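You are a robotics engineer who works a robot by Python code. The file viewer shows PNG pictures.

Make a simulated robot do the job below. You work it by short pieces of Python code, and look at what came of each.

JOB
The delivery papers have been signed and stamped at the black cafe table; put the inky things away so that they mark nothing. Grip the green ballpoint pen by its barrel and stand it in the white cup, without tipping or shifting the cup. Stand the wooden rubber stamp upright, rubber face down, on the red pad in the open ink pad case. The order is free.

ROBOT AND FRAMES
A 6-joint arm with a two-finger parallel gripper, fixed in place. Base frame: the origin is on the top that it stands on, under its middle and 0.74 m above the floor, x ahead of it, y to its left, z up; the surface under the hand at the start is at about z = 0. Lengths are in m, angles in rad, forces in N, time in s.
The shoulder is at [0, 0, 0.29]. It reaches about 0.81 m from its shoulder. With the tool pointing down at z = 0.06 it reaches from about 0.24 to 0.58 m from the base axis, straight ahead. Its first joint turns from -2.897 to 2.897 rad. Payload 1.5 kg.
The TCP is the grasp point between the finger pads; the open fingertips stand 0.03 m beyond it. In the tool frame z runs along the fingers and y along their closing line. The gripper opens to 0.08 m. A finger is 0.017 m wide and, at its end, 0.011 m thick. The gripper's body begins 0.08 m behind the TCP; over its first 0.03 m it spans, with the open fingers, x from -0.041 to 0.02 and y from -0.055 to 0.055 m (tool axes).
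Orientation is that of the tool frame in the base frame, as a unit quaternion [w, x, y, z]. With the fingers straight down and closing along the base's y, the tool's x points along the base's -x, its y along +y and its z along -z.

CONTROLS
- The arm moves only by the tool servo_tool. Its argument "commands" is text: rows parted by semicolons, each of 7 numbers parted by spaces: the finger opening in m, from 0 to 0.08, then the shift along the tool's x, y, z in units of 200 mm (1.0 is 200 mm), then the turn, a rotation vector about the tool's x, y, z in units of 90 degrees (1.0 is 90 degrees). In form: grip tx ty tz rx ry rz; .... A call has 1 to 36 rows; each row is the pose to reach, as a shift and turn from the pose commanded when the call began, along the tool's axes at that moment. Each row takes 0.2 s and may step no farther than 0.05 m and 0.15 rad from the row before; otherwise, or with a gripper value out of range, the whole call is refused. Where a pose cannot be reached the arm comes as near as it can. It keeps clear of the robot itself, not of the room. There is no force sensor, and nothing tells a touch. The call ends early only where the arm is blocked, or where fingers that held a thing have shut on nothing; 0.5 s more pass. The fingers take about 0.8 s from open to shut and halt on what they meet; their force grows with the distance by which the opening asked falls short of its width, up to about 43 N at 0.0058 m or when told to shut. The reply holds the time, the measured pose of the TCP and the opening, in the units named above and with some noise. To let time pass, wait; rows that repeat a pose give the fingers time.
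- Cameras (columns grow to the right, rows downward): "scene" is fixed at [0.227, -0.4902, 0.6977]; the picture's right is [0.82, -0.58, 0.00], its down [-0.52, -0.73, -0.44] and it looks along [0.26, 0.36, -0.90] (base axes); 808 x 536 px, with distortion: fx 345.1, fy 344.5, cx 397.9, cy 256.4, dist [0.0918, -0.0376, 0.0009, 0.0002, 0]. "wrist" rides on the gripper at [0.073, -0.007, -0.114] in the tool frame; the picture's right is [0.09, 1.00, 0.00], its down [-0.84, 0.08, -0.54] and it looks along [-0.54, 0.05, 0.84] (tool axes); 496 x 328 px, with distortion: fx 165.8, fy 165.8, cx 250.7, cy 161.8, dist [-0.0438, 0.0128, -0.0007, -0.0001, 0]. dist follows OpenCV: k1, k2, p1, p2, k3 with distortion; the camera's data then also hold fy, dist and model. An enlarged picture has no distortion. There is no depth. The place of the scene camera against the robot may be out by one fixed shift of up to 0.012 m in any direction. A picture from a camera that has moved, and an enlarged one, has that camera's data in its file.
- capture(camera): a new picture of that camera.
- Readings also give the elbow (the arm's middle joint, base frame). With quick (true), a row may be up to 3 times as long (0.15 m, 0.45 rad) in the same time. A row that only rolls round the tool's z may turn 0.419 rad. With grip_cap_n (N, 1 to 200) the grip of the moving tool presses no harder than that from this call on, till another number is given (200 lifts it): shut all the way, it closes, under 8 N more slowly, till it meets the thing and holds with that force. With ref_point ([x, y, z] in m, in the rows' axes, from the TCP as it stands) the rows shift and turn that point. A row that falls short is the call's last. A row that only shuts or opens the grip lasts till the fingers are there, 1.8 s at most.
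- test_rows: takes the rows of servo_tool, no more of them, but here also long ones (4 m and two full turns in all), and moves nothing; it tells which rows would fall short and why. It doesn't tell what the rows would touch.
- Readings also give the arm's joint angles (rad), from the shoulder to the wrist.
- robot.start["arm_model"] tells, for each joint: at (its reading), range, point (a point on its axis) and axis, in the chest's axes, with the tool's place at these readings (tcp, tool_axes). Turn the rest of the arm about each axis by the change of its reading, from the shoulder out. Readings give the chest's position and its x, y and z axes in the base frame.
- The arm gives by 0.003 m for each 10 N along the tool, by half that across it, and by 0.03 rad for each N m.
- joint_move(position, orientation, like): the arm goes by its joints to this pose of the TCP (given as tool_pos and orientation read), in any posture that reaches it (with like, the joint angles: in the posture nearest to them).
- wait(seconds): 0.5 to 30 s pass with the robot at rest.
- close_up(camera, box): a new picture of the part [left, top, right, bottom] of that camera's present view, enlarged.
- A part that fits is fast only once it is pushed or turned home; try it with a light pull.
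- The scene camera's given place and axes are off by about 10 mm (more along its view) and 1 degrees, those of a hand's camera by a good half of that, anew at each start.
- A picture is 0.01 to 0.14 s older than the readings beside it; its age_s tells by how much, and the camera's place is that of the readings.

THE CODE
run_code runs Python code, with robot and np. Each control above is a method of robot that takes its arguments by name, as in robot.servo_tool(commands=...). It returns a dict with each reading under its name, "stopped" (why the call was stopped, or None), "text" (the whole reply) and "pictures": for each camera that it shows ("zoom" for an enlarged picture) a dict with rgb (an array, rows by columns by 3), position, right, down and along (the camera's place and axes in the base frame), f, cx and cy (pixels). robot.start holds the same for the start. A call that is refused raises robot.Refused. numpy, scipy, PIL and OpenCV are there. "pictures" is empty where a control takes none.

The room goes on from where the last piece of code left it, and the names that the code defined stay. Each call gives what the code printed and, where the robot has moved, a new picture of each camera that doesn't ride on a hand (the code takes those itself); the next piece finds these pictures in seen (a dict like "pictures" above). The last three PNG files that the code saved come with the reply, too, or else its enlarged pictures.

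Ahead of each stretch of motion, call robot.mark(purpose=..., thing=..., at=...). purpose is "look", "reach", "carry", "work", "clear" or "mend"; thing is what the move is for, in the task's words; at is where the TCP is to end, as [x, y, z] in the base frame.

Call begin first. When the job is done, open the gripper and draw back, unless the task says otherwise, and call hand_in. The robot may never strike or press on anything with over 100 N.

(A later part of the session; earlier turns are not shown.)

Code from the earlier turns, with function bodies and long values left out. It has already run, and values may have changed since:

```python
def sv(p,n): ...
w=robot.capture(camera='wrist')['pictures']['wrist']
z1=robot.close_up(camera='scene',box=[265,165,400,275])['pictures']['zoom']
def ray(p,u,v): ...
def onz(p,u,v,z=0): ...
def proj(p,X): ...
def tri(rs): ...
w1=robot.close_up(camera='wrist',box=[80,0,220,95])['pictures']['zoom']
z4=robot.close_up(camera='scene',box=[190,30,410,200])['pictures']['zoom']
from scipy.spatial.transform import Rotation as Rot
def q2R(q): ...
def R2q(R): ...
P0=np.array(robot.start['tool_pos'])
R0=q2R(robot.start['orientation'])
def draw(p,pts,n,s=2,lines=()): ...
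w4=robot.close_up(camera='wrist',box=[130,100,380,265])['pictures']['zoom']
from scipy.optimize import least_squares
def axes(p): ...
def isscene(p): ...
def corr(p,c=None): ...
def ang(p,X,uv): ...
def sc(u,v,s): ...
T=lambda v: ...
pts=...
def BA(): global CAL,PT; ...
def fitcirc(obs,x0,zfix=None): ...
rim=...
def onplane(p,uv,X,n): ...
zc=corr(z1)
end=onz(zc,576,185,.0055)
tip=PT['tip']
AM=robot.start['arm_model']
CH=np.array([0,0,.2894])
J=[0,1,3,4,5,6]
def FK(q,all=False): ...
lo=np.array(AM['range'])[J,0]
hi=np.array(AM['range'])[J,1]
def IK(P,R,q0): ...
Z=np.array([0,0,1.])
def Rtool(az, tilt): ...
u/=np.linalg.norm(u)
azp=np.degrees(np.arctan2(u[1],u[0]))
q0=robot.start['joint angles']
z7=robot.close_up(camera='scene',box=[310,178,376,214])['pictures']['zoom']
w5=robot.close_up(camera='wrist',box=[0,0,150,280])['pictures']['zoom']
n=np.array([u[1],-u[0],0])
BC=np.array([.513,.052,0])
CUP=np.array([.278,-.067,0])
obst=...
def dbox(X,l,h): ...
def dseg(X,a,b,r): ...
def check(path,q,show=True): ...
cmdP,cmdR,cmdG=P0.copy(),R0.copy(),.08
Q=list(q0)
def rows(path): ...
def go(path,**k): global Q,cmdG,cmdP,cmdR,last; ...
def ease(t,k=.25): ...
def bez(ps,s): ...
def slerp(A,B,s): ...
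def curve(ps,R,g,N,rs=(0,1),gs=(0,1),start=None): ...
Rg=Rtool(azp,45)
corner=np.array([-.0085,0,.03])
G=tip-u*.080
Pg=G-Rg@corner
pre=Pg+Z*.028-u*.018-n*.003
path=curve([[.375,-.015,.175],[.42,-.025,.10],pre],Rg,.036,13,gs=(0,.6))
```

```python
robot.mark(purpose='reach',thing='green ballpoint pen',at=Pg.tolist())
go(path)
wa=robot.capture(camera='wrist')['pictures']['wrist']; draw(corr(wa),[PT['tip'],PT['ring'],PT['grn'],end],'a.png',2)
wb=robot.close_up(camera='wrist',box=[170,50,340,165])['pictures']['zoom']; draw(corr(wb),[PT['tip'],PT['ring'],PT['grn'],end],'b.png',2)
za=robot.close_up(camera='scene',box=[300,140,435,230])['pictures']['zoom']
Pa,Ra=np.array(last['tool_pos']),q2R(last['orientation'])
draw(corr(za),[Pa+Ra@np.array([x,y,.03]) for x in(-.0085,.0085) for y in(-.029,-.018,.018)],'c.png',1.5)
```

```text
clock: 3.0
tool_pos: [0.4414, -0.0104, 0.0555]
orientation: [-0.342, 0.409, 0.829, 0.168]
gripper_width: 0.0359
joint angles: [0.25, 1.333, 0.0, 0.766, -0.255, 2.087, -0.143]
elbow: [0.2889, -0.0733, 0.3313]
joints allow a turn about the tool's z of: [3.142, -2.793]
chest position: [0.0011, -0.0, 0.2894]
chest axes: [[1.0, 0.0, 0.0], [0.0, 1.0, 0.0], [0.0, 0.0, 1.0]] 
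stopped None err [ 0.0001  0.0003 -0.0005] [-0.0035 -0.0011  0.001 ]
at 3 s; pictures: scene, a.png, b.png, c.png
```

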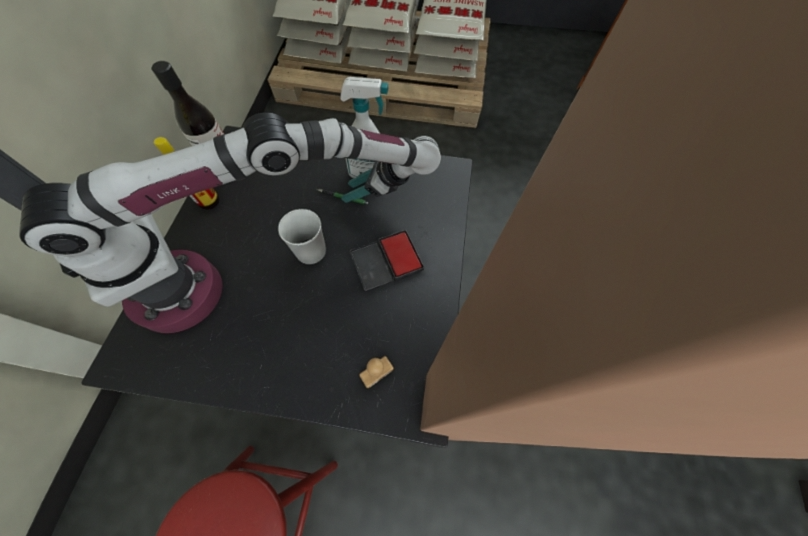

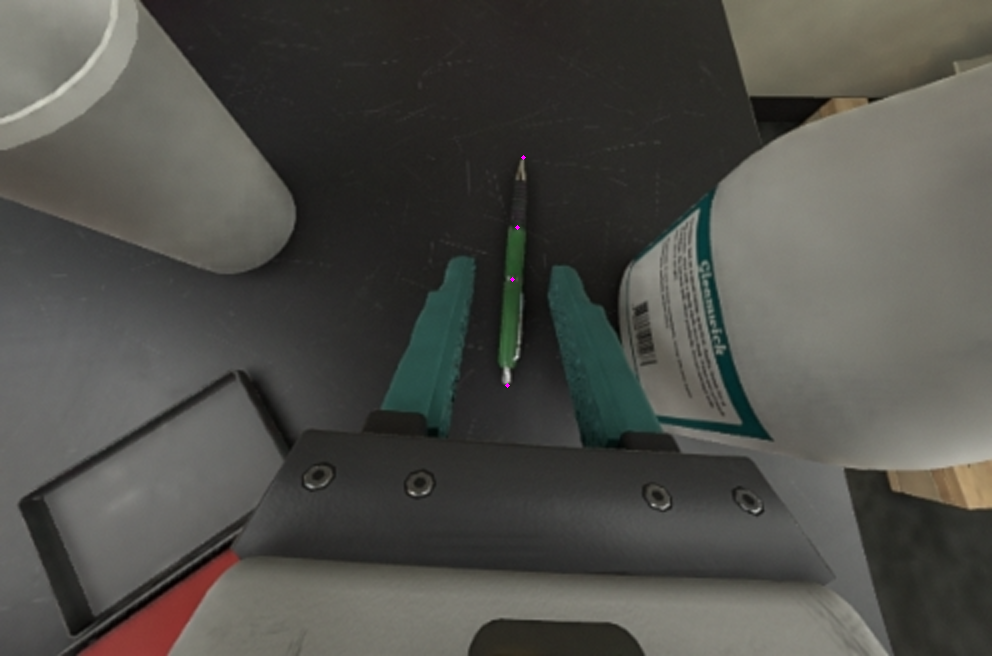

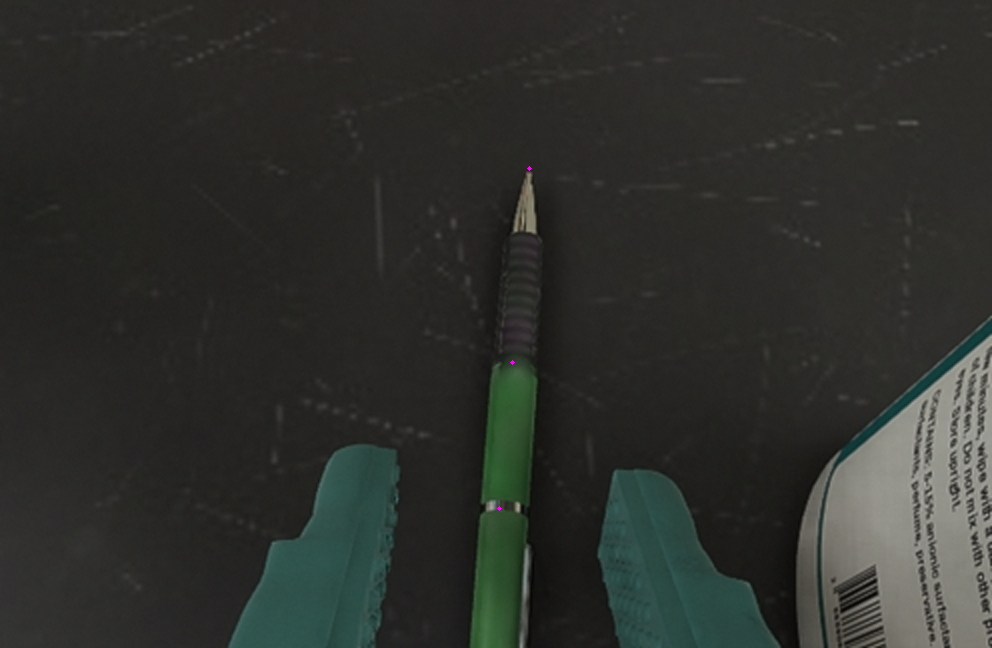

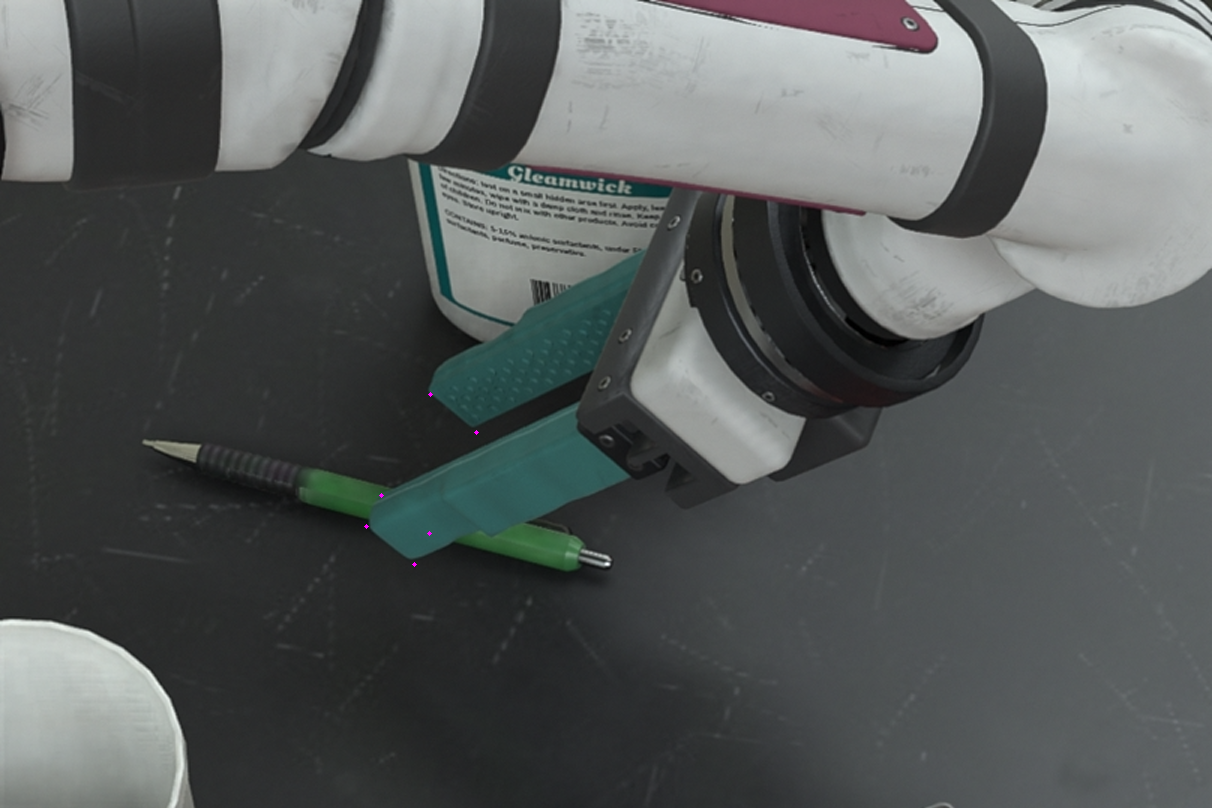

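```python
pts['tip'][0].append((wb,sc(530,169,2)));pts['ring'][0].append((wb,sc(505,506,2)));pts['grn'][0].append((wb,sc(515,364,2)))
pts['end']=([(z7,(714,354)),(wa,sc(506,385,2))],.0055,.001)
pts['l1'][0].append((wa,sc(21,502,2)));pts['l2'][0].append((wa,sc(238,371,2)))
BA()
tip,end=PT['tip'],PT['end'];u=tip-end;u[2]=0;u/=np.linalg.norm(u);azp=np.degrees(np.arctan2(u[1],u[0]));Rg=Rtool(azp,45)
G=tip-u*.080;G[2]=.0006; Pg=G-Rg@corner;print(Pg,azp)
path=curve([Pg+Z*.012,Pg],Rg,.03,5)
go(path+[(Pg,Rg,0.)],grip_cap_n=30)
wb=robot.close_up(camera='wrist',box=[180,70,330,190])['pictures']['zoom']; draw(corr(wb),[PT['tip'],PT['ring'],PT['grn'],end],'b.png',2)
za=robot.close_up(camera='scene',box=[305,165,395,225])['pictures']['zoom'];draw(corr(za),[tip,end],'c.png',1.5)
```

```text
cost 11.594333959026002 max 1.849817723695338 cal [-0.0012  0.0002 -0.0222  0.0198  0.002  -0.0039 -0.004   0.0059  0.0027
  0.0018 -0.002  -0.0057] [0.0847 0.044 ]
tip [0.3751 0.0813 0.005 ] [0.0007 0.0009 0.0008]
ring [0.4245 0.0153 0.007 ] [0.0007 0.0008 0.0013]
grn [0.4047 0.0418 0.006 ] [0.0007 0.0009 0.0012]
p1 [ 0.4013 -0.2398  0.0105] [0.0013 0.0013 0.0018]
p2 [ 0.4251 -0.1422  0.0107] [0.0012 0.0012 0.0017]
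p3 [ 0.4839 -0.1564  0.0109] [0.0013 0.0013 0.0018]
p4 [ 0.4618 -0.2532  0.012 ] [0.0014 0.0014 0.0019]
l1 [ 0.3269 -0.2258  0.0062] [0.0011 0.0012 0.0013]
l2 [ 0.3512 -0.1213  0.0058] [0.0009 0.0009 0.0012]
end [ 0.4609 -0.0318  0.0057] [0.0008 0.0008 0.0009]
[0.4326 0.0055 0.0278] 127.14972450619648
clock: 5.4
tool_pos: [0.4323, 0.0046, 0.0269]
orientation: [-0.344, 0.411, 0.826, 0.172]
gripper_width: 0.0089
joint angles: [0.227, 1.351, 0.0, 0.852, -0.161, 1.948, -0.089]
elbow: [0.2899, -0.0679, 0.3274]
joints allow a turn about the tool's z of: [2.967, -2.793]
chest position: [0.0011, -0.0, 0.2894]
chest axes: [[1.0, 0.0, 0.0], [0.0, 1.0, 0.0], [0.0, 0.0, 1.0]] 
stopped None err [-0.0003 -0.0009 -0.0009] [ 0.0044  0.0016 -0.0016]
at 5 s; pictures: scene, b.png, c.png
```

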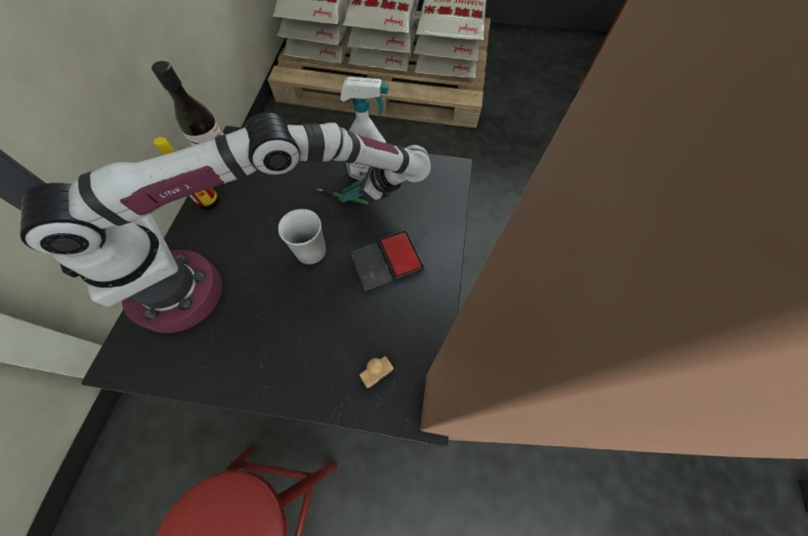

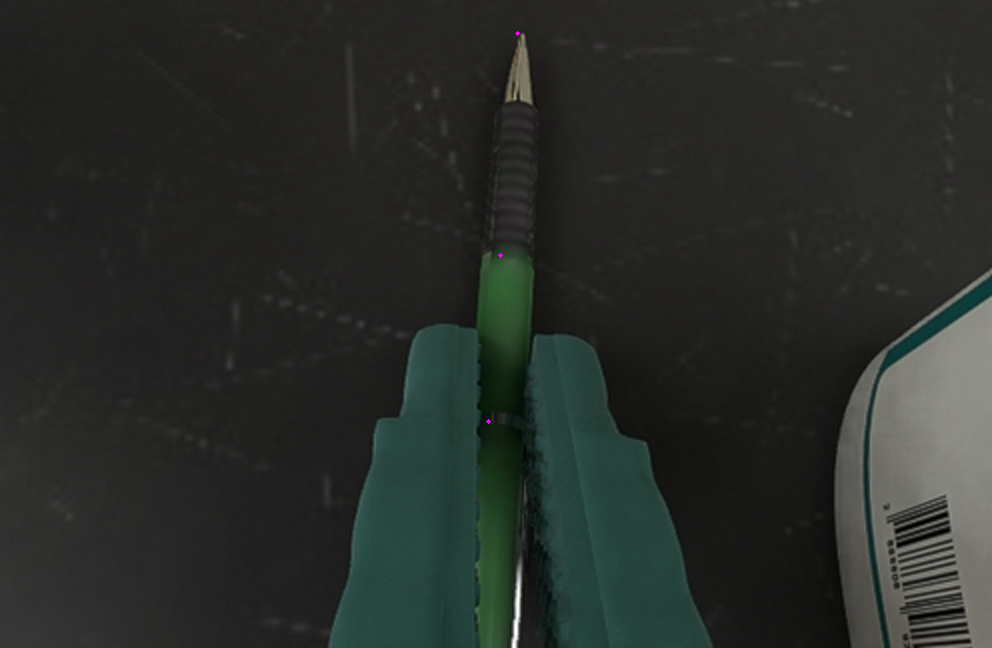

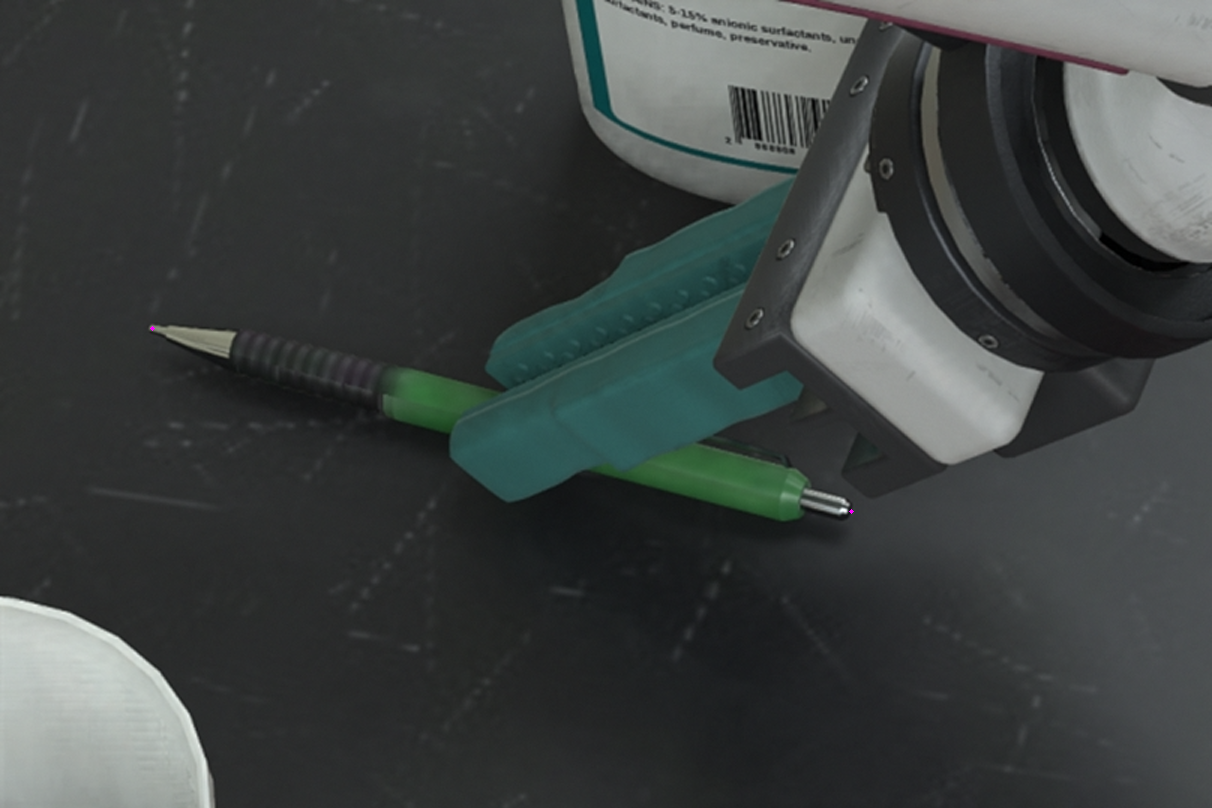

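```python
Pm,Rm=np.array(last['tool_pos']),q2R(last['orientation'])
tipT=Rm.T@(tip-Pm);endT=Rm.T@(end-Pm);print(tipT,endT)
rim.append((wa,[sc(*q,2) for q in [(2,122),(50,98),(90,62),(108,25)]]))
cr=fitcirc(rim,[.28,-.06,.1,.04]);print(cr)
cb=fitcirc([(z1,[(250,473),(290,485),(330,475),(360,445),(368,415)]),(w1,[(412,180),(405,215),(385,238),(402,135)]),(wa,[sc(*q,2) for q in [(296,212),(285,245),(260,267),(230,274)]])],[.28,-.06,0,.03],0);print(cb)
CUP=np.array([*(cr[0][:2]+cb[0][:2])/2,0])
for z in (0,.004,.008,.012): print(z,[np.linalg.norm(onz(corr(w1),*q,z)[:2]-CUP[:2]).round(4) for q in [(278,150),(285,115),(305,90),(287,190),(310,220),(335,236)]])
for az in (100,80):
    Rr=Rtool(az,-50); Pab=CUP+Z*.128-Rr@tipT
    path=curve([cmdP+Z*.10-n*.005,[.36,-.04,.26],Pab+Z*.035,Pab],Rr,0,20,rs=(.12,1))
    check(path,Q); print([ (round(dseg(obst['cup'],P+R@tipT,P+R@endT,.005),3),round((P+R@tipT)[2],3)) for P,R,g in path])
```

```text
[0.0518 0.0006 0.0834] [-0.0477  0.0008 -0.018 ]
(array([ 0.2783, -0.067 ,  0.1087,  0.0425]), np.float64(0.001813349882532296))
(array([ 0.2778, -0.067 ,  0.    ,  0.0341]), np.float64(0.0004940937966858919))
0 [np.float64(0.0327), np.float64(0.032), np.float64(0.0326), np.float64(0.0338), np.float64(0.0333), np.float64(0.0329)]
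0.004 [np.float64(0.0308), np.float64(0.0304), np.float64(0.0316), np.float64(0.032), np.float64(0.032), np.float64(0.0321)]
0.008 [np.float64(0.0289), np.float64(0.0289), np.float64(0.0306), np.float64(0.0302), np.float64(0.0306), np.float64(0.0314)]
0.012 [np.float64(0.027), np.float64(0.0273), np.float64(0.0297), np.float64(0.0285), np.float64(0.0294), np.float64(0.0307)]
[0.432 0.005 0.03 ] [ 0.23  1.33  0.87 -0.16  1.94 -0.09] e0.000 dq0.02  spray 0.008(2) cup 0.084(2) soy 0.273(0)
[0.432 0.005 0.039] [ 0.23  1.31  0.89 -0.16  1.95 -0.09] e0.000 dq0.02  spray 0.006(2) cup 0.084(2) soy 0.272(0)
[0.43  0.004 0.052] [ 0.23  1.26  0.93 -0.17  1.95 -0.09] e0.000 dq0.05  spray 0.008(2) cup 0.086(2) soy 0.271(0)
[0.427 0.002 0.072] [ 0.23  1.18  1.02 -0.16  1.9  -0.06] e0.000 dq0.09  spray 0.014(2) cup 0.090(2) soy 0.271(0)
[ 0.42  -0.002  0.097] [ 0.22  1.06  1.14 -0.16  1.83  0.  ] e0.000 dq0.12  spray 0.028(2) cup 0.097(2) soy 0.272(0)
[ 0.41  -0.006  0.124] [ 0.22  0.91  1.28 -0.16  1.74  0.09] e0.000 dq0.14  spray 0.039(2) cup 0.089(0) soy 0.271(0)
[ 0.398 -0.011  0.149] [ 0.2   0.76  1.42 -0.17  1.62  0.2 ] e0.000 dq0.15  spray 0.049(2) cup 0.077(0) soy 0.269(3)
[ 0.385 -0.016  0.172] [ 0.17  0.62  1.55 -0.21  1.51  0.33] e0.000 dq0.14  spray 0.060(2) cup 0.070(0) soy 0.254(3)
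[ 0.37  -0.021  0.192] [ 0.14  0.49  1.67 -0.26  1.42  0.47] e0.000 dq0.14  spray 0.073(2) cup 0.071(0) soy 0.235(3)
[ 0.354 -0.026  0.209] [ 0.1   0.37  1.78 -0.34  1.35  0.62] e0.000 dq0.15  spray 0.087(2) cup 0.078(0) soy 0.219(3)
[ 0.338 -0.029  0.222] [ 0.04  0.26  1.88 -0.43  1.28  0.78] e0.000 dq0.16  spray 0.103(2) cup 0.087(0) soy 0.203(3)
[ 0.323 -0.032  0.232] [-0.02  0.17  1.97 -0.54  1.24  0.97] e0.000 dq0.18  spray 0.118(2) cup 0.094(0) soy 0.188(3)
[ 0.309 -0.034  0.237] [-0.1   0.1   2.06 -0.67  1.21  1.16] e0.000 dq0.20  spray 0.132(2) cup 0.098(0) soy 0.171(3)
[ 0.296 -0.036  0.239] [-0.18  0.06  2.14 -0.81  1.21  1.37] e0.000 dq0.21  spray 0.143(2) cup 0.100(0) soy 0.151(3)
[ 0.285 -0.037  0.238] [-0.27  0.05  2.22 -0.96  1.23  1.59] e0.000 dq0.21  spray 0.151(2) cup 0.100(0) soy 0.132(3)
[ 0.278 -0.037  0.234] [-0.36  0.07  2.27 -1.09  1.27  1.79] e0.000 dq0.20  spray 0.156(2) cup 0.098(0) soy 0.120(3)
[ 0.274 -0.037  0.229] [-0.43  0.12  2.3  -1.19  1.32  1.94] e0.000 dq0.15  spray 0.158(2) cup 0.096(0) soy 0.116(3)
[ 0.273 -0.037  0.225] [-0.47  0.16  2.32 -1.25  1.36  2.04] e0.000 dq0.10  spray 0.159(2) cup 0.093(0) soy 0.099(4)
[ 0.272 -0.037  0.222] [-0.49  0.19  2.32 -1.29  1.38  2.09] e0.000 dq0.06  spray 0.159(2) cup 0.092(0) soy 0.088(4)
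[ 0.272 -0.037  0.221] [-0.5   0.2   2.32 -1.3   1.39  2.11] e0.000 dq0.02  spray 0.159(2) cup 0.091(0) soy 0.085(4)
[(np.float64(0.154), np.float64(0.008)), (np.float64(0.149), np.float64(0.016)), (np.float64(0.14), np.float64(0.03)), (np.float64(0.127), np.float64(0.046)), (np.float64(0.111), np.float64(0.066)), (np.float64(0.096), np.float64(0.085)), (np.float64(0.083), np.float64(0.1)), (np.float64(0.073), np.float64(0.113)), (np.float64(0.066), np.float64(0.124)), (np.float64(0.058), np.float64(0.132)), (np.float64(0.048), np.float64(0.138)), (np.float64(0.04), np.float64(0.142)), (np.float64(0.033), np.float64(0.143)), (np.float64(0.03), np.float64(0.143)), (np.float64(0.029), np.float64(0.14)), (np.float64(0.031), np.float64(0.136)), (np.float64(0.035), np.float64(0.133)), (np.float64(0.039), np.float64(0.13)), (np.float64(0.041), np.float64(0.129)), (np.float64(0.042), np.float64(0.128))]
[0.432 0.005 0.03 ] [ 0.23  1.33  0.87 -0.16  1.94 -0.09] e0.000 dq0.02  spray 0.008(2) cup 0.084(2) soy 0.273(0)
[0.432 0.005 0.039] [ 0.23  1.31  0.89 -0.16  1.95 -0.09] e0.000 dq0.02  spray 0.006(2) cup 0.084(2) soy 0.272(0)
[0.43  0.004 0.052] [ 0.23  1.26  0.93 -0.17  1.95 -0.08] e0.000 dq0.05  spray 0.008(2) cup 0.086(2) soy 0.271(0)
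[0.427 0.002 0.072] [ 0.23  1.18  1.02 -0.16  1.91 -0.05] e0.000 dq0.09  spray 0.014(2) cup 0.090(2) soy 0.271(0)
[ 0.42  -0.002  0.097] [ 0.22  1.06  1.13 -0.16  1.84  0.02] e0.000 dq0.12  spray 0.028(2) cup 0.097(1) soy 0.272(0)
[ 0.411 -0.006  0.124] [ 0.22  0.92  1.27 -0.17  1.76  0.12] e0.000 dq0.14  spray 0.037(2) cup 0.089(0) soy 0.271(0)
[ 0.399 -0.011  0.149] [ 0.2   0.78  1.4  -0.19  1.66  0.26] e0.000 dq0.14  spray 0.044(2) cup 0.077(0) soy 0.271(3)
[ 0.386 -0.016  0.172] [ 0.17  0.65  1.51 -0.24  1.57  0.41] e0.000 dq0.15  spray 0.054(2) cup 0.071(0) soy 0.255(3)
[ 0.372 -0.021  0.192] [ 0.14  0.53  1.61 -0.3   1.5   0.57] e0.000 dq0.16  spray 0.064(2) cup 0.072(0) soy 0.237(3)
[ 0.358 -0.026  0.209] [ 0.09  0.42  1.7  -0.38  1.45  0.73] e0.000 dq0.16  spray 0.075(2) cup 0.079(0) soy 0.220(3)
[ 0.343 -0.029  0.222] [ 0.04  0.33  1.78 -0.48  1.42  0.91] e0.000 dq0.17  spray 0.087(2) cup 0.088(0) soy 0.205(3)
[ 0.329 -0.032  0.232] [-0.02  0.26  1.85 -0.59  1.4   1.09] e0.000 dq0.18  spray 0.098(2) cup 0.094(0) soy 0.190(3)
[ 0.315 -0.034  0.237] [-0.09  0.22  1.92 -0.7   1.4   1.27] e0.000 dq0.18  spray 0.108(2) cup 0.097(0) soy 0.174(3)
[ 0.304 -0.036  0.239] [-0.16  0.19  1.98 -0.82  1.42  1.46] e0.000 dq0.19  spray 0.115(2) cup 0.099(0) soy 0.154(3)
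[ 0.294 -0.036  0.238] [-0.24  0.2   2.03 -0.93  1.45  1.64] e0.000 dq0.18  spray 0.120(2) cup 0.099(0) soy 0.135(3)
[ 0.288 -0.037  0.234] [-0.3   0.23  2.06 -1.04  1.5   1.8 ] e0.000 dq0.17  spray 0.120(2) cup 0.097(0) soy 0.121(3)
[ 0.284 -0.037  0.229] [-0.35  0.28  2.07 -1.11  1.54  1.93] e0.000 dq0.12  spray 0.117(2) cup 0.095(0) soy 0.118(3)
[ 0.283 -0.037  0.225] [-0.38  0.32  2.07 -1.16  1.58  2.01] e0.000 dq0.08  spray 0.114(2) cup 0.093(0) soy 0.116(3)
[ 0.283 -0.037  0.222] [-0.4   0.35  2.07 -1.19  1.61  2.05] e0.000 dq0.05  spray 0.112(2) cup 0.092(0) soy 0.109(4)
[ 0.283 -0.037  0.221] [-0.4   0.36  2.07 -1.2   1.62  2.07] e0.000 dq0.01  spray 0.111(2) cup 0.091(0) soy 0.106(4)
[(np.float64(0.154), np.float64(0.008)), (np.float64(0.149), np.float64(0.016)), (np.float64(0.14), np.float64(0.03)), (np.float64(0.127), np.float64(0.046)), (np.float64(0.111), np.float64(0.066)), (np.float64(0.096), np.float64(0.085)), (np.float64(0.084), np.float64(0.101)), (np.float64(0.075), np.float64(0.114)), (np.float64(0.069), np.float64(0.125)), (np.float64(0.062), np.float64(0.133)), (np.float64(0.053), np.float64(0.139)), (np.float64(0.043), np.float64(0.143)), (np.float64(0.035), np.float64(0.144)), (np.float64(0.03), np.float64(0.143)), (np.float64(0.029), np.float64(0.14)), (np.float64(0.031), np.float64(0.136)), (np.float64(0.035), np.float64(0.133)), (np.float64(0.039), np.float64(0.13)), (np.float64(0.041), np.float64(0.129)), (np.float64(0.042), np.float64(0.128))]
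at 5 s; pictures: none, as the robot has not moved
```

```python
Rr=Rtool(95,-50); Pab=CUP+Z*.128-Rr@tipT
path=curve([cmdP+Z*.10-n*.02,[.36,-.04,.26],Pab+Z*.035,Pab],Rr,0,18,rs=(.12,1))
robot.mark(purpose='carry',thing='green ballpoint pen',at=(Pab-Z*.121).tolist())
go(path)
Pa,Ra=np.array(last['tool_pos']),q2R(last['orientation'])
ring=[CUP+[.0425*np.cos(t),.0425*np.sin(t),.108] for t in np.arange(0,6.28,.3)]
wa=robot.capture(camera='wrist')['pictures']['wrist']; draw(corr(wa),ring+[Pa+Ra@tipT],'a.png',2)
wb=robot.close_up(camera='wrist',box=[160,10,360,160])['pictures']['zoom']; draw(corr(wb),ring+[Pa+Ra@tipT],'b.png',2)
za=robot.close_up(camera='scene',box=[215,140,395,275])['pictures']['zoom'];draw(corr(za),ring+[Pa+Ra@tipT,Pa+Ra@endT],'c.png',1.5)
```

```text
clock: 9.3
tool_pos: [0.2752, -0.0365, 0.2205]
orientation: [0.311, 0.613, 0.669, -0.284]
gripper_width: 0.0089
joint angles: [-0.475, 0.246, 0.0, 2.258, -1.267, 1.438, 2.103]
elbow: [0.0901, 0.0482, 0.575]
joints allow a turn about the tool's z of: [0.873, -5.061]
chest position: [0.0011, -0.0, 0.2894]
chest axes: [[1.0, 0.0, 0.0], [0.0, 1.0, 0.0], [0.0, 0.0, 1.0]] 
stopped None err [ 0.0004  0.0001 -0.0008] [ 0.0036 -0.001   0.0006]
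at 9 s; pictures: scene, a.png, b.png, c.png
```

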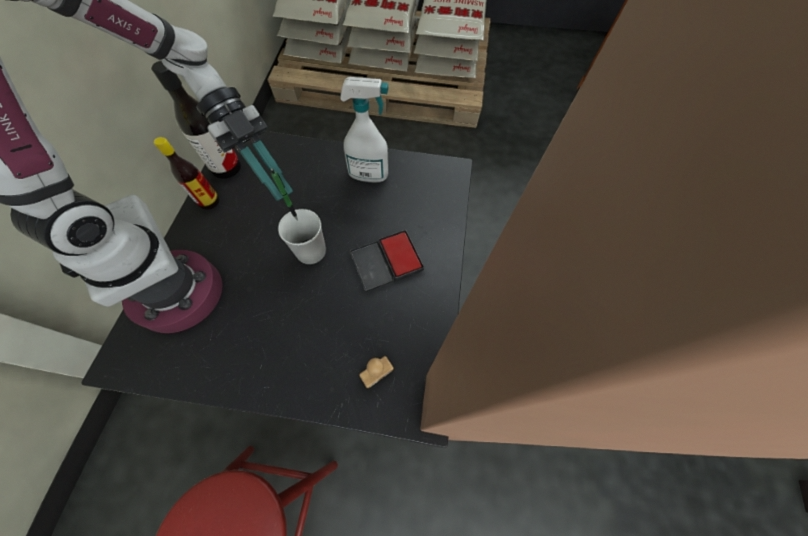

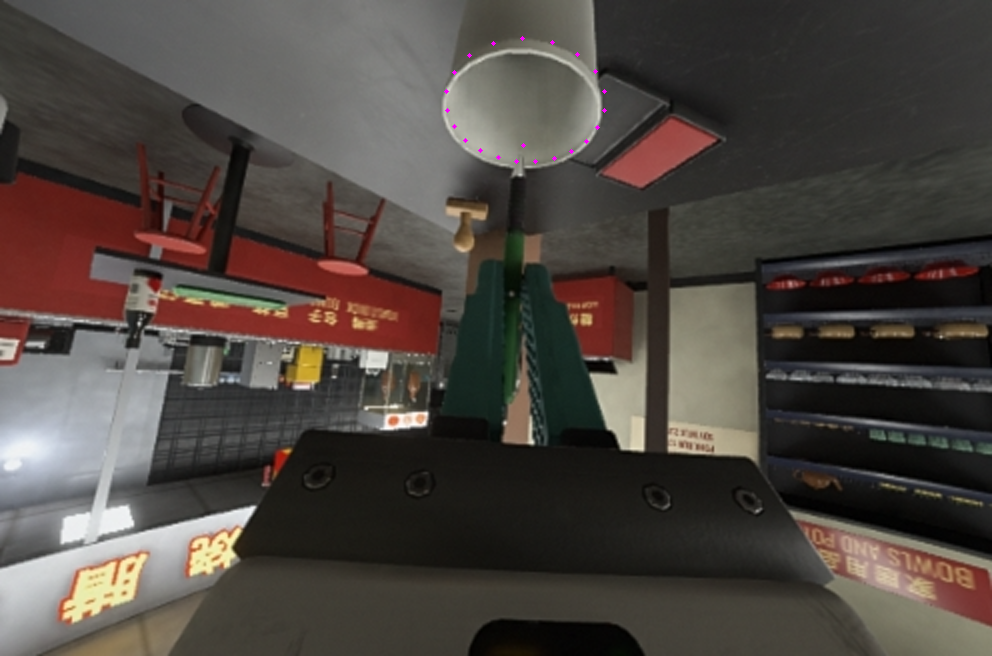

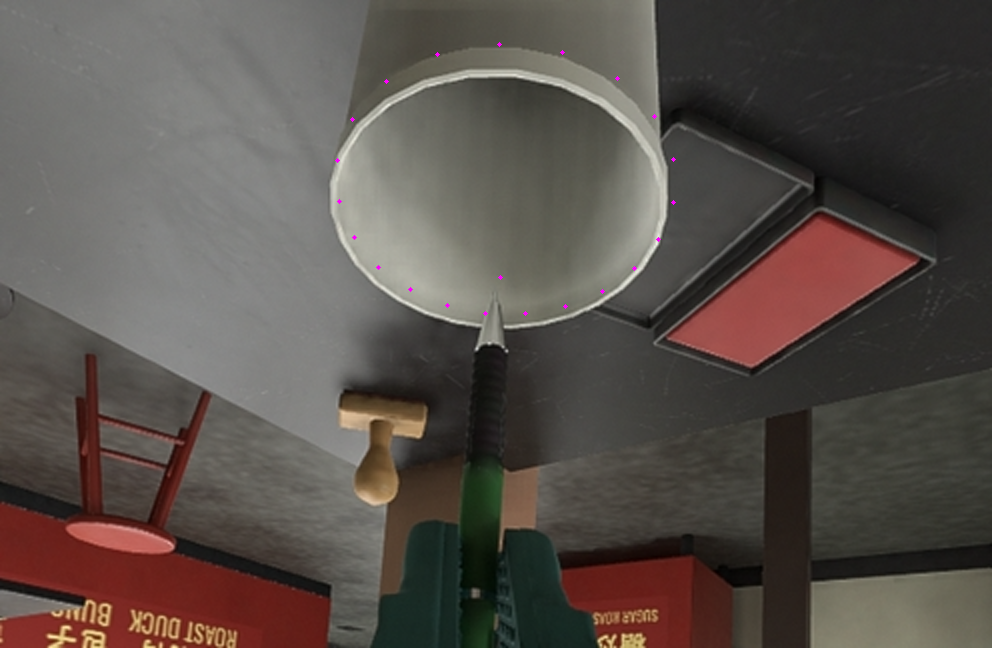

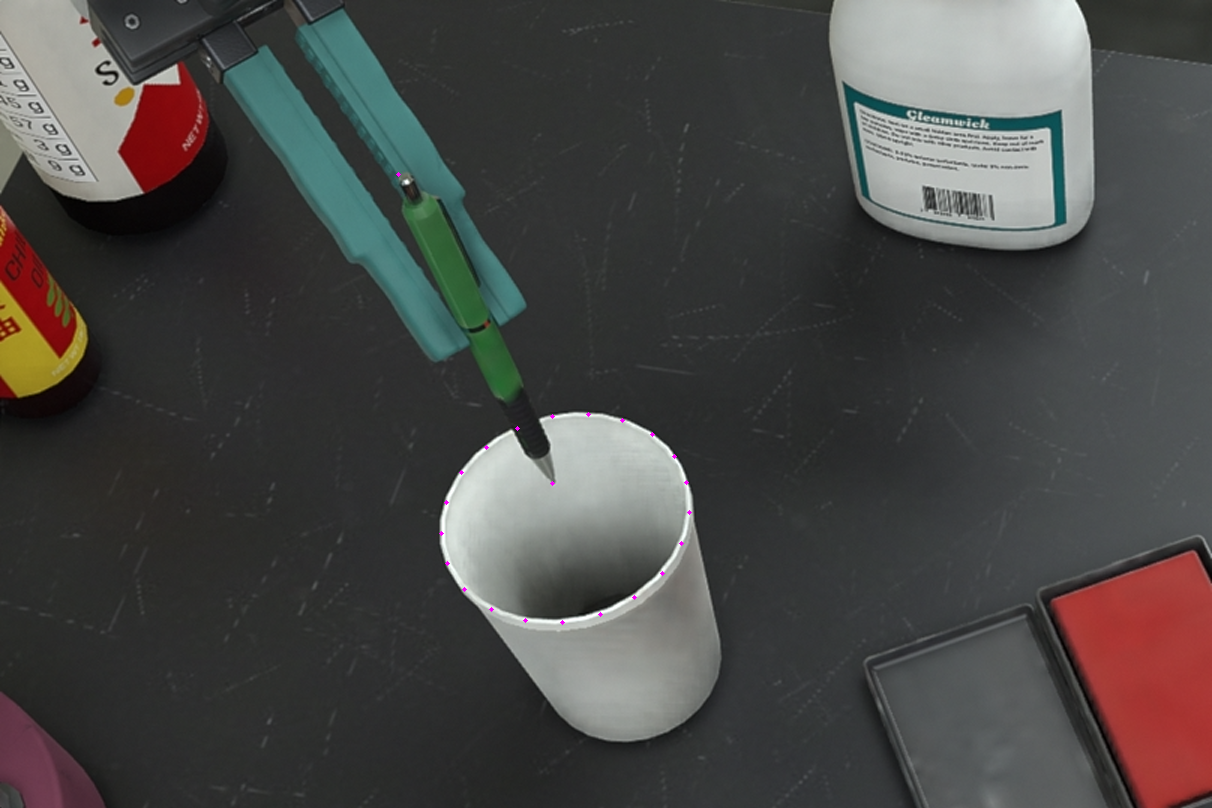

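```python
for k in ('p1','p2','p3','p4','l2'): print(k,(proj(corr(wb),PT[k])+.5)*2-.5)
wc=robot.close_up(camera='wrist',box=[205,5,320,95])['pictures']['zoom']; draw(corr(wc),ring,'a.png',2)
wd=robot.close_up(camera='wrist',box=[205,90,275,135])['pictures']['zoom']; draw(corr(wd),[],'b.png',2)
draw(corr(w1),ring,'c.png',2)
print({k:v for k,v in wb.items() if k!='rgb'},{k:v for k,v in wc.items() if k!='rgb'})
```

```text
p1 [667.2881 328.933 ]
p2 [827.2513 199.5603]
p3 [926.6255 248.6214]
p4 [755.9138 361.3292]
l2 [682.563  107.7141]
{'position': array([0.2557, 0.0966, 0.241 ]), 'right': array([ 0.9867,  0.1472, -0.0683]), 'down': array([ 0.0867, -0.1221,  0.9888]), 'along': array([ 0.1371, -0.9815, -0.1332]), 'f': 346.2, 'cx': 227.5, 'cy': 327.9, 'age_s': 0.014} {'position': array([0.2557, 0.0966, 0.241 ]), 'right': array([ 0.9867,  0.1472, -0.0683]), 'down': array([ 0.0867, -0.1221,  0.9888]), 'along': array([ 0.1371, -0.9815, -0.1332]), 'f': 568.1, 'cx': 205.9, 'cy': 554.6, 'age_s': 0.014}
at 9 s; pictures: a.png, b.png, c.png
```

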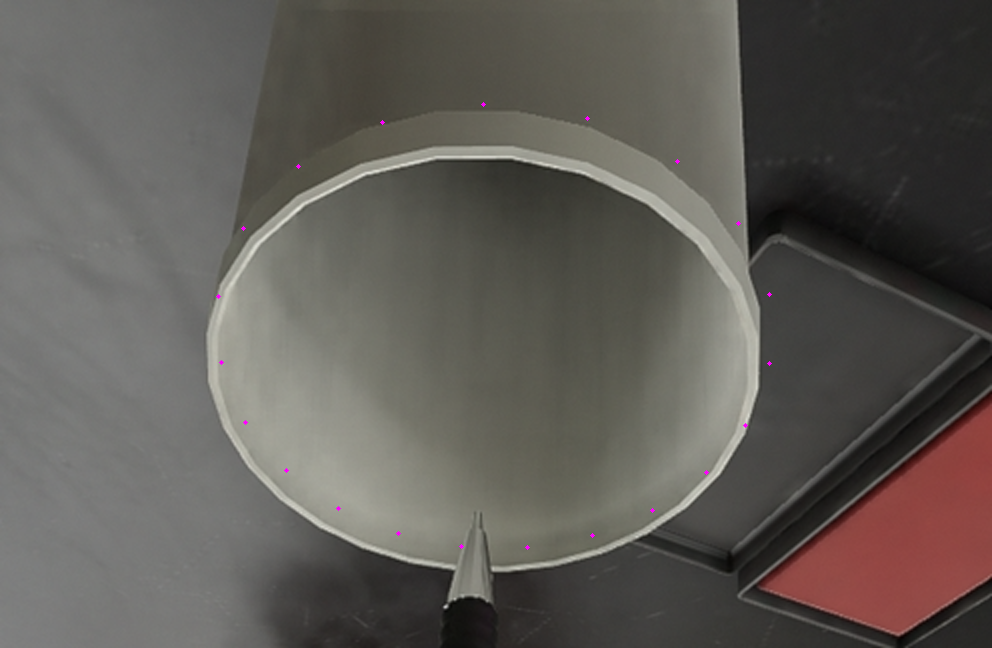

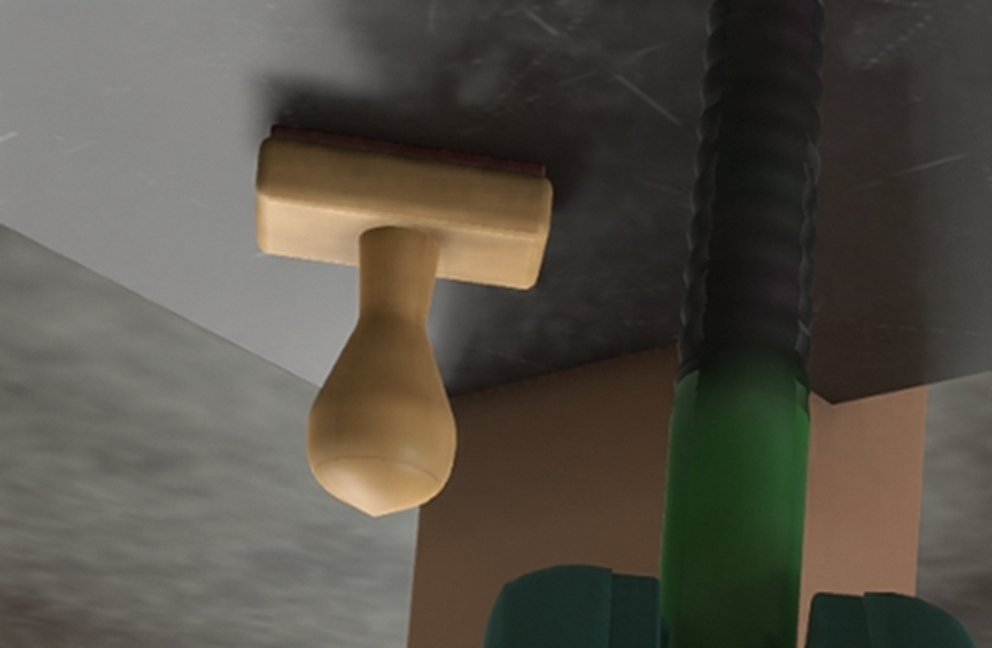

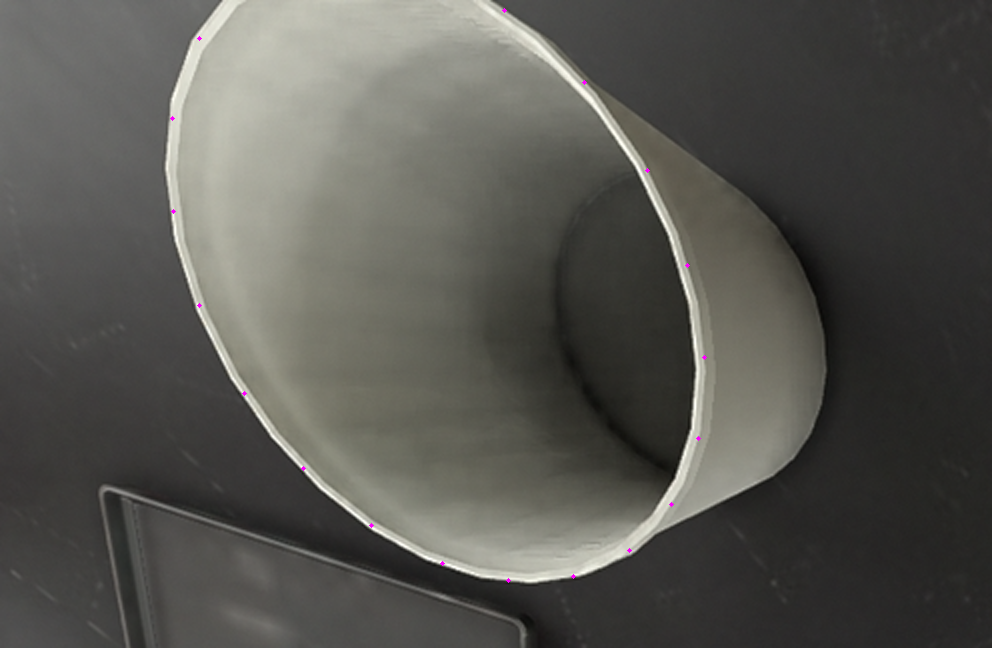

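```python
wb2=wb
for k,q in dict(p1=(667,341),p2=(821,212),p3=(920,260),p4=(750,368),l2=(677,123)).items(): pts[k][0].append((wb2,sc(*q,2)))
rim.append((wc,[sc(*q,2) for q in [(213,350),(228,280),(290,205),(370,168),(475,153),(585,168),(690,232),(752,320),(745,425),(680,508),(580,557),(510,568),(400,558),(300,515),(230,435)]]))
for i in range(len(rim)):
    for z in (.108,.112): print(i,z,fitcirc([rim[i]],[.28,-.06,.1,.04],z))
BA()
print(fitcirc(rim,[.28,-.06,.1,.04]))
for i in range(len(rim)):
    for z in (.108,.112): print(i,z,fitcirc([rim[i]],[.28,-.06,.1,.04],z))
print('tip',tri([ray(corr(wc),*sc(478,511,2)),ray(corr(za),*sc(553,484,1.5))]),Pa+Ra@tipT)
print('ring',tri([ray(corr(wb2),*sc(478,594,2)),ray(corr(za),*sc(478,325,1.5))]),Pa+Ra@(tipT+(endT-tipT)*.582))
print('finger',[(proj(corr(wd),Pa+Ra@np.array([.008,y,.03]))+.5)*2 for y in(-.0045,.0045)])
```

```text
0 0.108 (array([ 0.2787, -0.067 ,  0.1048,  0.0427]), np.float64(0.0011170877255376604))
0 0.112 (array([ 0.2783, -0.0698,  0.1009,  0.0424]), np.float64(0.0011097589444521508))
1 0.108 (array([ 0.2783, -0.0668,  0.1006,  0.0428]), np.float64(0.0006349521208021194))
1 0.112 (array([ 0.2783, -0.0646,  0.1012,  0.042 ]), np.float64(0.0006236233021296583))
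2 0.108 (array([ 0.2788, -0.0674,  0.1   ,  0.0405]), np.float64(7.656937881515141e-05))
2 0.112 (array([ 0.2878, -0.0663,  0.0997,  0.0384]), np.float64(7.262632028624122e-05))
3 0.108 (array([ 0.2776, -0.0736,  0.4054,  0.0432]), np.float64(0.0006868366121243336))
3 0.112 (array([ 0.2769, -0.0688,  0.1   ,  0.0419]), np.float64(0.0006670534526223015))
cost 18.03061578287366 max 2.0759986353430793 cal [ 0.0003  0.001  -0.0221  0.0205  0.0004 -0.0039 -0.0045  0.0068  0.0001
  0.0047 -0.0005 -0.0084] [0.0849 0.0436]
tip [0.3744 0.0814 0.0053] [0.0007 0.0009 0.0008]
ring [0.4243 0.015  0.0072] [0.0007 0.0008 0.0013]
grn [0.4042 0.0416 0.0064] [0.0007 0.0009 0.0012]
p1 [ 0.4013 -0.2409  0.0132] [0.001  0.0012 0.0013]
p2 [ 0.4246 -0.1434  0.0122] [0.0009 0.0011 0.0013]
p3 [ 0.4835 -0.1574  0.0124] [0.0011 0.0012 0.0014]
p4 [ 0.4611 -0.2542  0.0134] [0.0011 0.0013 0.0014]
l1 [ 0.327  -0.2272  0.0075] [0.0009 0.0011 0.0012]
l2 [ 0.3508 -0.1228  0.007 ] [0.0006 0.0008 0.001 ]
end [ 0.4611 -0.0324  0.0058] [0.0008 0.0008 0.0009]
(array([ 0.2773, -0.0685,  0.1103,  0.0426]), np.float64(0.0021131807347694806))
0 0.108 (array([ 0.2788, -0.0674,  0.1   ,  0.0427]), np.float64(0.001137167171332741))
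0 0.112 (array([ 0.2784, -0.0702,  0.2137,  0.0424]), np.float64(0.0011295924993684411))
1 0.108 (array([ 0.2774, -0.069 ,  0.0834,  0.0433]), np.float64(0.0006596581879344046))
1 0.112 (array([ 0.2774, -0.0668,  0.1   ,  0.0425]), np.float64(0.0006480438419647974))
2 0.108 (array([ 0.274 , -0.07  , -0.0934,  0.0418]), np.float64(7.429966133832427e-05))
2 0.112 (array([ 0.283 , -0.0688,  0.1   ,  0.0397]), np.float64(7.056355159029692e-05))
3 0.108 (array([ 0.2768, -0.0717,  0.0907,  0.0433]), np.float64(0.000763453782315314))
3 0.112 (array([ 0.2761, -0.0669,  0.1   ,  0.0421]), np.float64(0.000741644211618403))
tip (array([ 0.2781, -0.0685,  0.1285]), [0.0005120112165891089, 0.0005120112165889535]) [ 0.2786 -0.0666  0.1271]
ring (array([ 0.2785, -0.0641,  0.2103]), [0.0003161103092665714, 0.000316110309266534]) [ 0.2779 -0.0589  0.2094]
finger [array([680.9619, 553.3822]), array([813.417, 566.093])]
at 9 s; pictures: none, as the robot has not moved
```

```python
CUP=np.array([.2774,-.0683,0]); tipT=Ra.T@(np.array([.2782,-.068,.128])-Pa)
obst['cup']=np.array([CUP+[r*np.cos(t),r*np.sin(t),z] for t in np.arange(0,6.28,.05) for z,r in((.111,.0412),(.1,.0403),(.09,.0395),(.08,.0387))])
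h=np.array([np.cos(np.radians(95)),np.sin(np.radians(95)),0])
Rr=Rtool(95,-39); tipF=CUP-h*.004+Z*.006
tp=curve([tipF],Rr,0,9,rs=(0,.8),start=(cmdP+cmdR@tipT,cmdR,0))
path=[(P-R@tipT,R,g) for P,R,g in tp]
check([(P,R,.018) for P,R,g in path],Q)
```

```text
[ 0.275 -0.038  0.218] [-0.47  0.25  2.26 -1.26  1.43  2.11] e0.000 dq0.01  spray 0.149(2) cup 0.082(0) soy 0.087(4)
[ 0.275 -0.041  0.206] [-0.45  0.26  2.28 -1.25  1.36  2.14] e0.000 dq0.07  spray 0.149(2) cup 0.071(0) soy 0.091(4)
[ 0.275 -0.045  0.189] [-0.42  0.29  2.3  -1.23  1.27  2.19] e0.000 dq0.09  spray 0.149(2) cup 0.055(0) soy 0.096(4)
[ 0.276 -0.049  0.172] [-0.39  0.31  2.32 -1.22  1.18  2.24] e0.000 dq0.09  spray 0.149(2) cup 0.039(0) soy 0.102(5)
[ 0.276 -0.052  0.154] [-0.35  0.35  2.34 -1.22  1.09  2.29] e0.000 dq0.09  spray 0.149(2) cup 0.026(0) soy 0.109(4)
[ 0.276 -0.056  0.137] [-0.32  0.39  2.35 -1.23  1.01  2.35] e0.000 dq0.08  spray 0.149(2) cup 0.019(0) soy 0.115(3)
[ 0.276 -0.058  0.119] [-0.3   0.44  2.36 -1.26  0.95  2.43] e0.000 dq0.08  spray 0.149(2) cup 0.010(1) soy 0.118(3)
[ 0.276 -0.058  0.107] [-0.3   0.48  2.36 -1.29  0.92  2.49] e0.000 dq0.06  spray 0.149(2) cup 0.004(1) soy 0.118(3)
[ 0.276 -0.059  0.103] [-0.3   0.5   2.36 -1.3   0.91  2.51] e0.000 dq0.02  spray 0.149(2) cup 0.002(1) soy 0.117(3)
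at 9 s; pictures: none, as the robot has not moved
```

```python
for t in (39,36,33,30):
    R=Rtool(95,-t);s=''
    for x in (-.004,0,.004,.008,.012,.016):
        P=CUP-h*x+Z*.006-R@tipT;Y=(obst['cup']-P)@R;g=.017
        s+=f' | {x} {dbox(Y,[-.0085,-g/2-.011,-.005],[.0085,g/2+.011,.03]):.4f} {dbox(Y,[-.009,-g/2-.015,-.08],[.009,g/2+.015,-.005]):.4f}'
    print(t,s)
```

```text
39  | -0.004 0.0067 0.0000 | 0 0.0098 0.0013 | 0.004 0.0127 0.0040 | 0.008 0.0119 0.0065 | 0.012 0.0093 0.0090 | 0.016 0.0068 0.0114
36  | -0.004 0.0108 0.0032 | 0 0.0136 0.0058 | 0.004 0.0116 0.0084 | 0.008 0.0089 0.0108 | 0.012 0.0062 0.0131 | 0.016 0.0040 0.0150
33  | -0.004 0.0138 0.0075 | 0 0.0112 0.0100 | 0.004 0.0084 0.0124 | 0.008 0.0056 0.0145 | 0.012 0.0033 0.0142 | 0.016 0.0012 0.0121
30  | -0.004 0.0110 0.0114 | 0 0.0080 0.0137 | 0.004 0.0050 0.0153 | 0.008 0.0024 0.0134 | 0.012 0.0007 0.0111 | 0.016 0.0000 0.0085
at 9 s; pictures: none, as the robot has not moved
```

```python
Rr=Rtool(95,-35); tipF=CUP-h*.003+Z*.0062
tp=curve([tipF],Rr,0,9,rs=(0,.8),start=(cmdP+cmdR@tipT,cmdR,0))
path=[(P-R@tipT,R,g) for P,R,g in tp]
check([(P,R,.01) for P,R,g in path],Q)
robot.mark(purpose='carry',thing='green ballpoint pen',at=path[-1][0].tolist())
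go(path)
Pa,Ra=np.array(last['tool_pos']),q2R(last['orientation']);print('tip',Pa+Ra@tipT)
ring=[CUP+[.0425*np.cos(t),.0425*np.sin(t),.1103] for t in np.arange(0,6.28,.3)]
we=robot.close_up(camera='wrist',box=[150,60,370,210])['pictures']['zoom']; draw(corr(we),ring,'b.png',2)
zb=robot.close_up(camera='scene',box=[240,180,370,275])['pictures']['zoom'];draw(corr(zb),ring+[Pa+Ra@tipT,Pa+Ra@endT],'c.png',1.5)
```

```text
[ 0.275 -0.038  0.218] [-0.47  0.25  2.27 -1.26  1.42  2.11] e0.000 dq0.02  spray 0.149(2) cup 0.083(0) soy 0.088(5)
[ 0.275 -0.042  0.207] [-0.44  0.25  2.28 -1.24  1.35  2.13] e0.000 dq0.08  spray 0.149(2) cup 0.072(0) soy 0.095(5)
[ 0.276 -0.047  0.19 ] [-0.4   0.27  2.31 -1.21  1.24  2.17] e0.000 dq0.10  spray 0.149(2) cup 0.057(0) soy 0.104(4)
[ 0.276 -0.052  0.173] [-0.35  0.29  2.33 -1.19  1.14  2.2 ] e0.000 dq0.10  spray 0.149(2) cup 0.042(0) soy 0.113(4)
[ 0.276 -0.057  0.155] [-0.3   0.31  2.35 -1.18  1.04  2.24] e0.000 dq0.10  spray 0.149(2) cup 0.030(0) soy 0.121(3)
[ 0.277 -0.062  0.138] [-0.26  0.35  2.36 -1.18  0.94  2.29] e0.000 dq0.10  spray 0.149(2) cup 0.019(0) soy 0.126(3)
[ 0.277 -0.064  0.12 ] [-0.24  0.4   2.37 -1.21  0.87  2.36] e0.000 dq0.07  spray 0.149(2) cup 0.015(0) soy 0.128(3)
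[ 0.277 -0.064  0.108] [-0.24  0.44  2.37 -1.25  0.84  2.42] e0.000 dq0.06  spray 0.149(2) cup 0.012(1) soy 0.129(3)
[ 0.277 -0.064  0.104] [-0.24  0.46  2.37 -1.26  0.83  2.45] e0.000 dq0.02  spray 0.149(2) cup 0.010(1) soy 0.130(3)
clock: 11.4
tool_pos: [0.2761, -0.0653, 0.1033]
orientation: [0.221, 0.646, 0.702, -0.204]
gripper_width: 0.0089
joint angles: [-0.234, 0.457, 0.0, 2.375, -1.264, 0.836, 2.449]
elbow: [0.156, 0.035, 0.5441]
joints allow a turn about the tool's z of: [0.524, -5.411]
chest position: [0.0011, -0.0, 0.2894]
chest axes: [[1.0, 0.0, 0.0], [0.0, 1.0, 0.0], [0.0, 0.0, 1.0]] 
stopped None err [-0.0009 -0.0009 -0.0004] [-0.      0.0009 -0.0045]
tip [ 0.2767 -0.0722  0.0058]
at 11 s; pictures: scene, b.png, c.png
```

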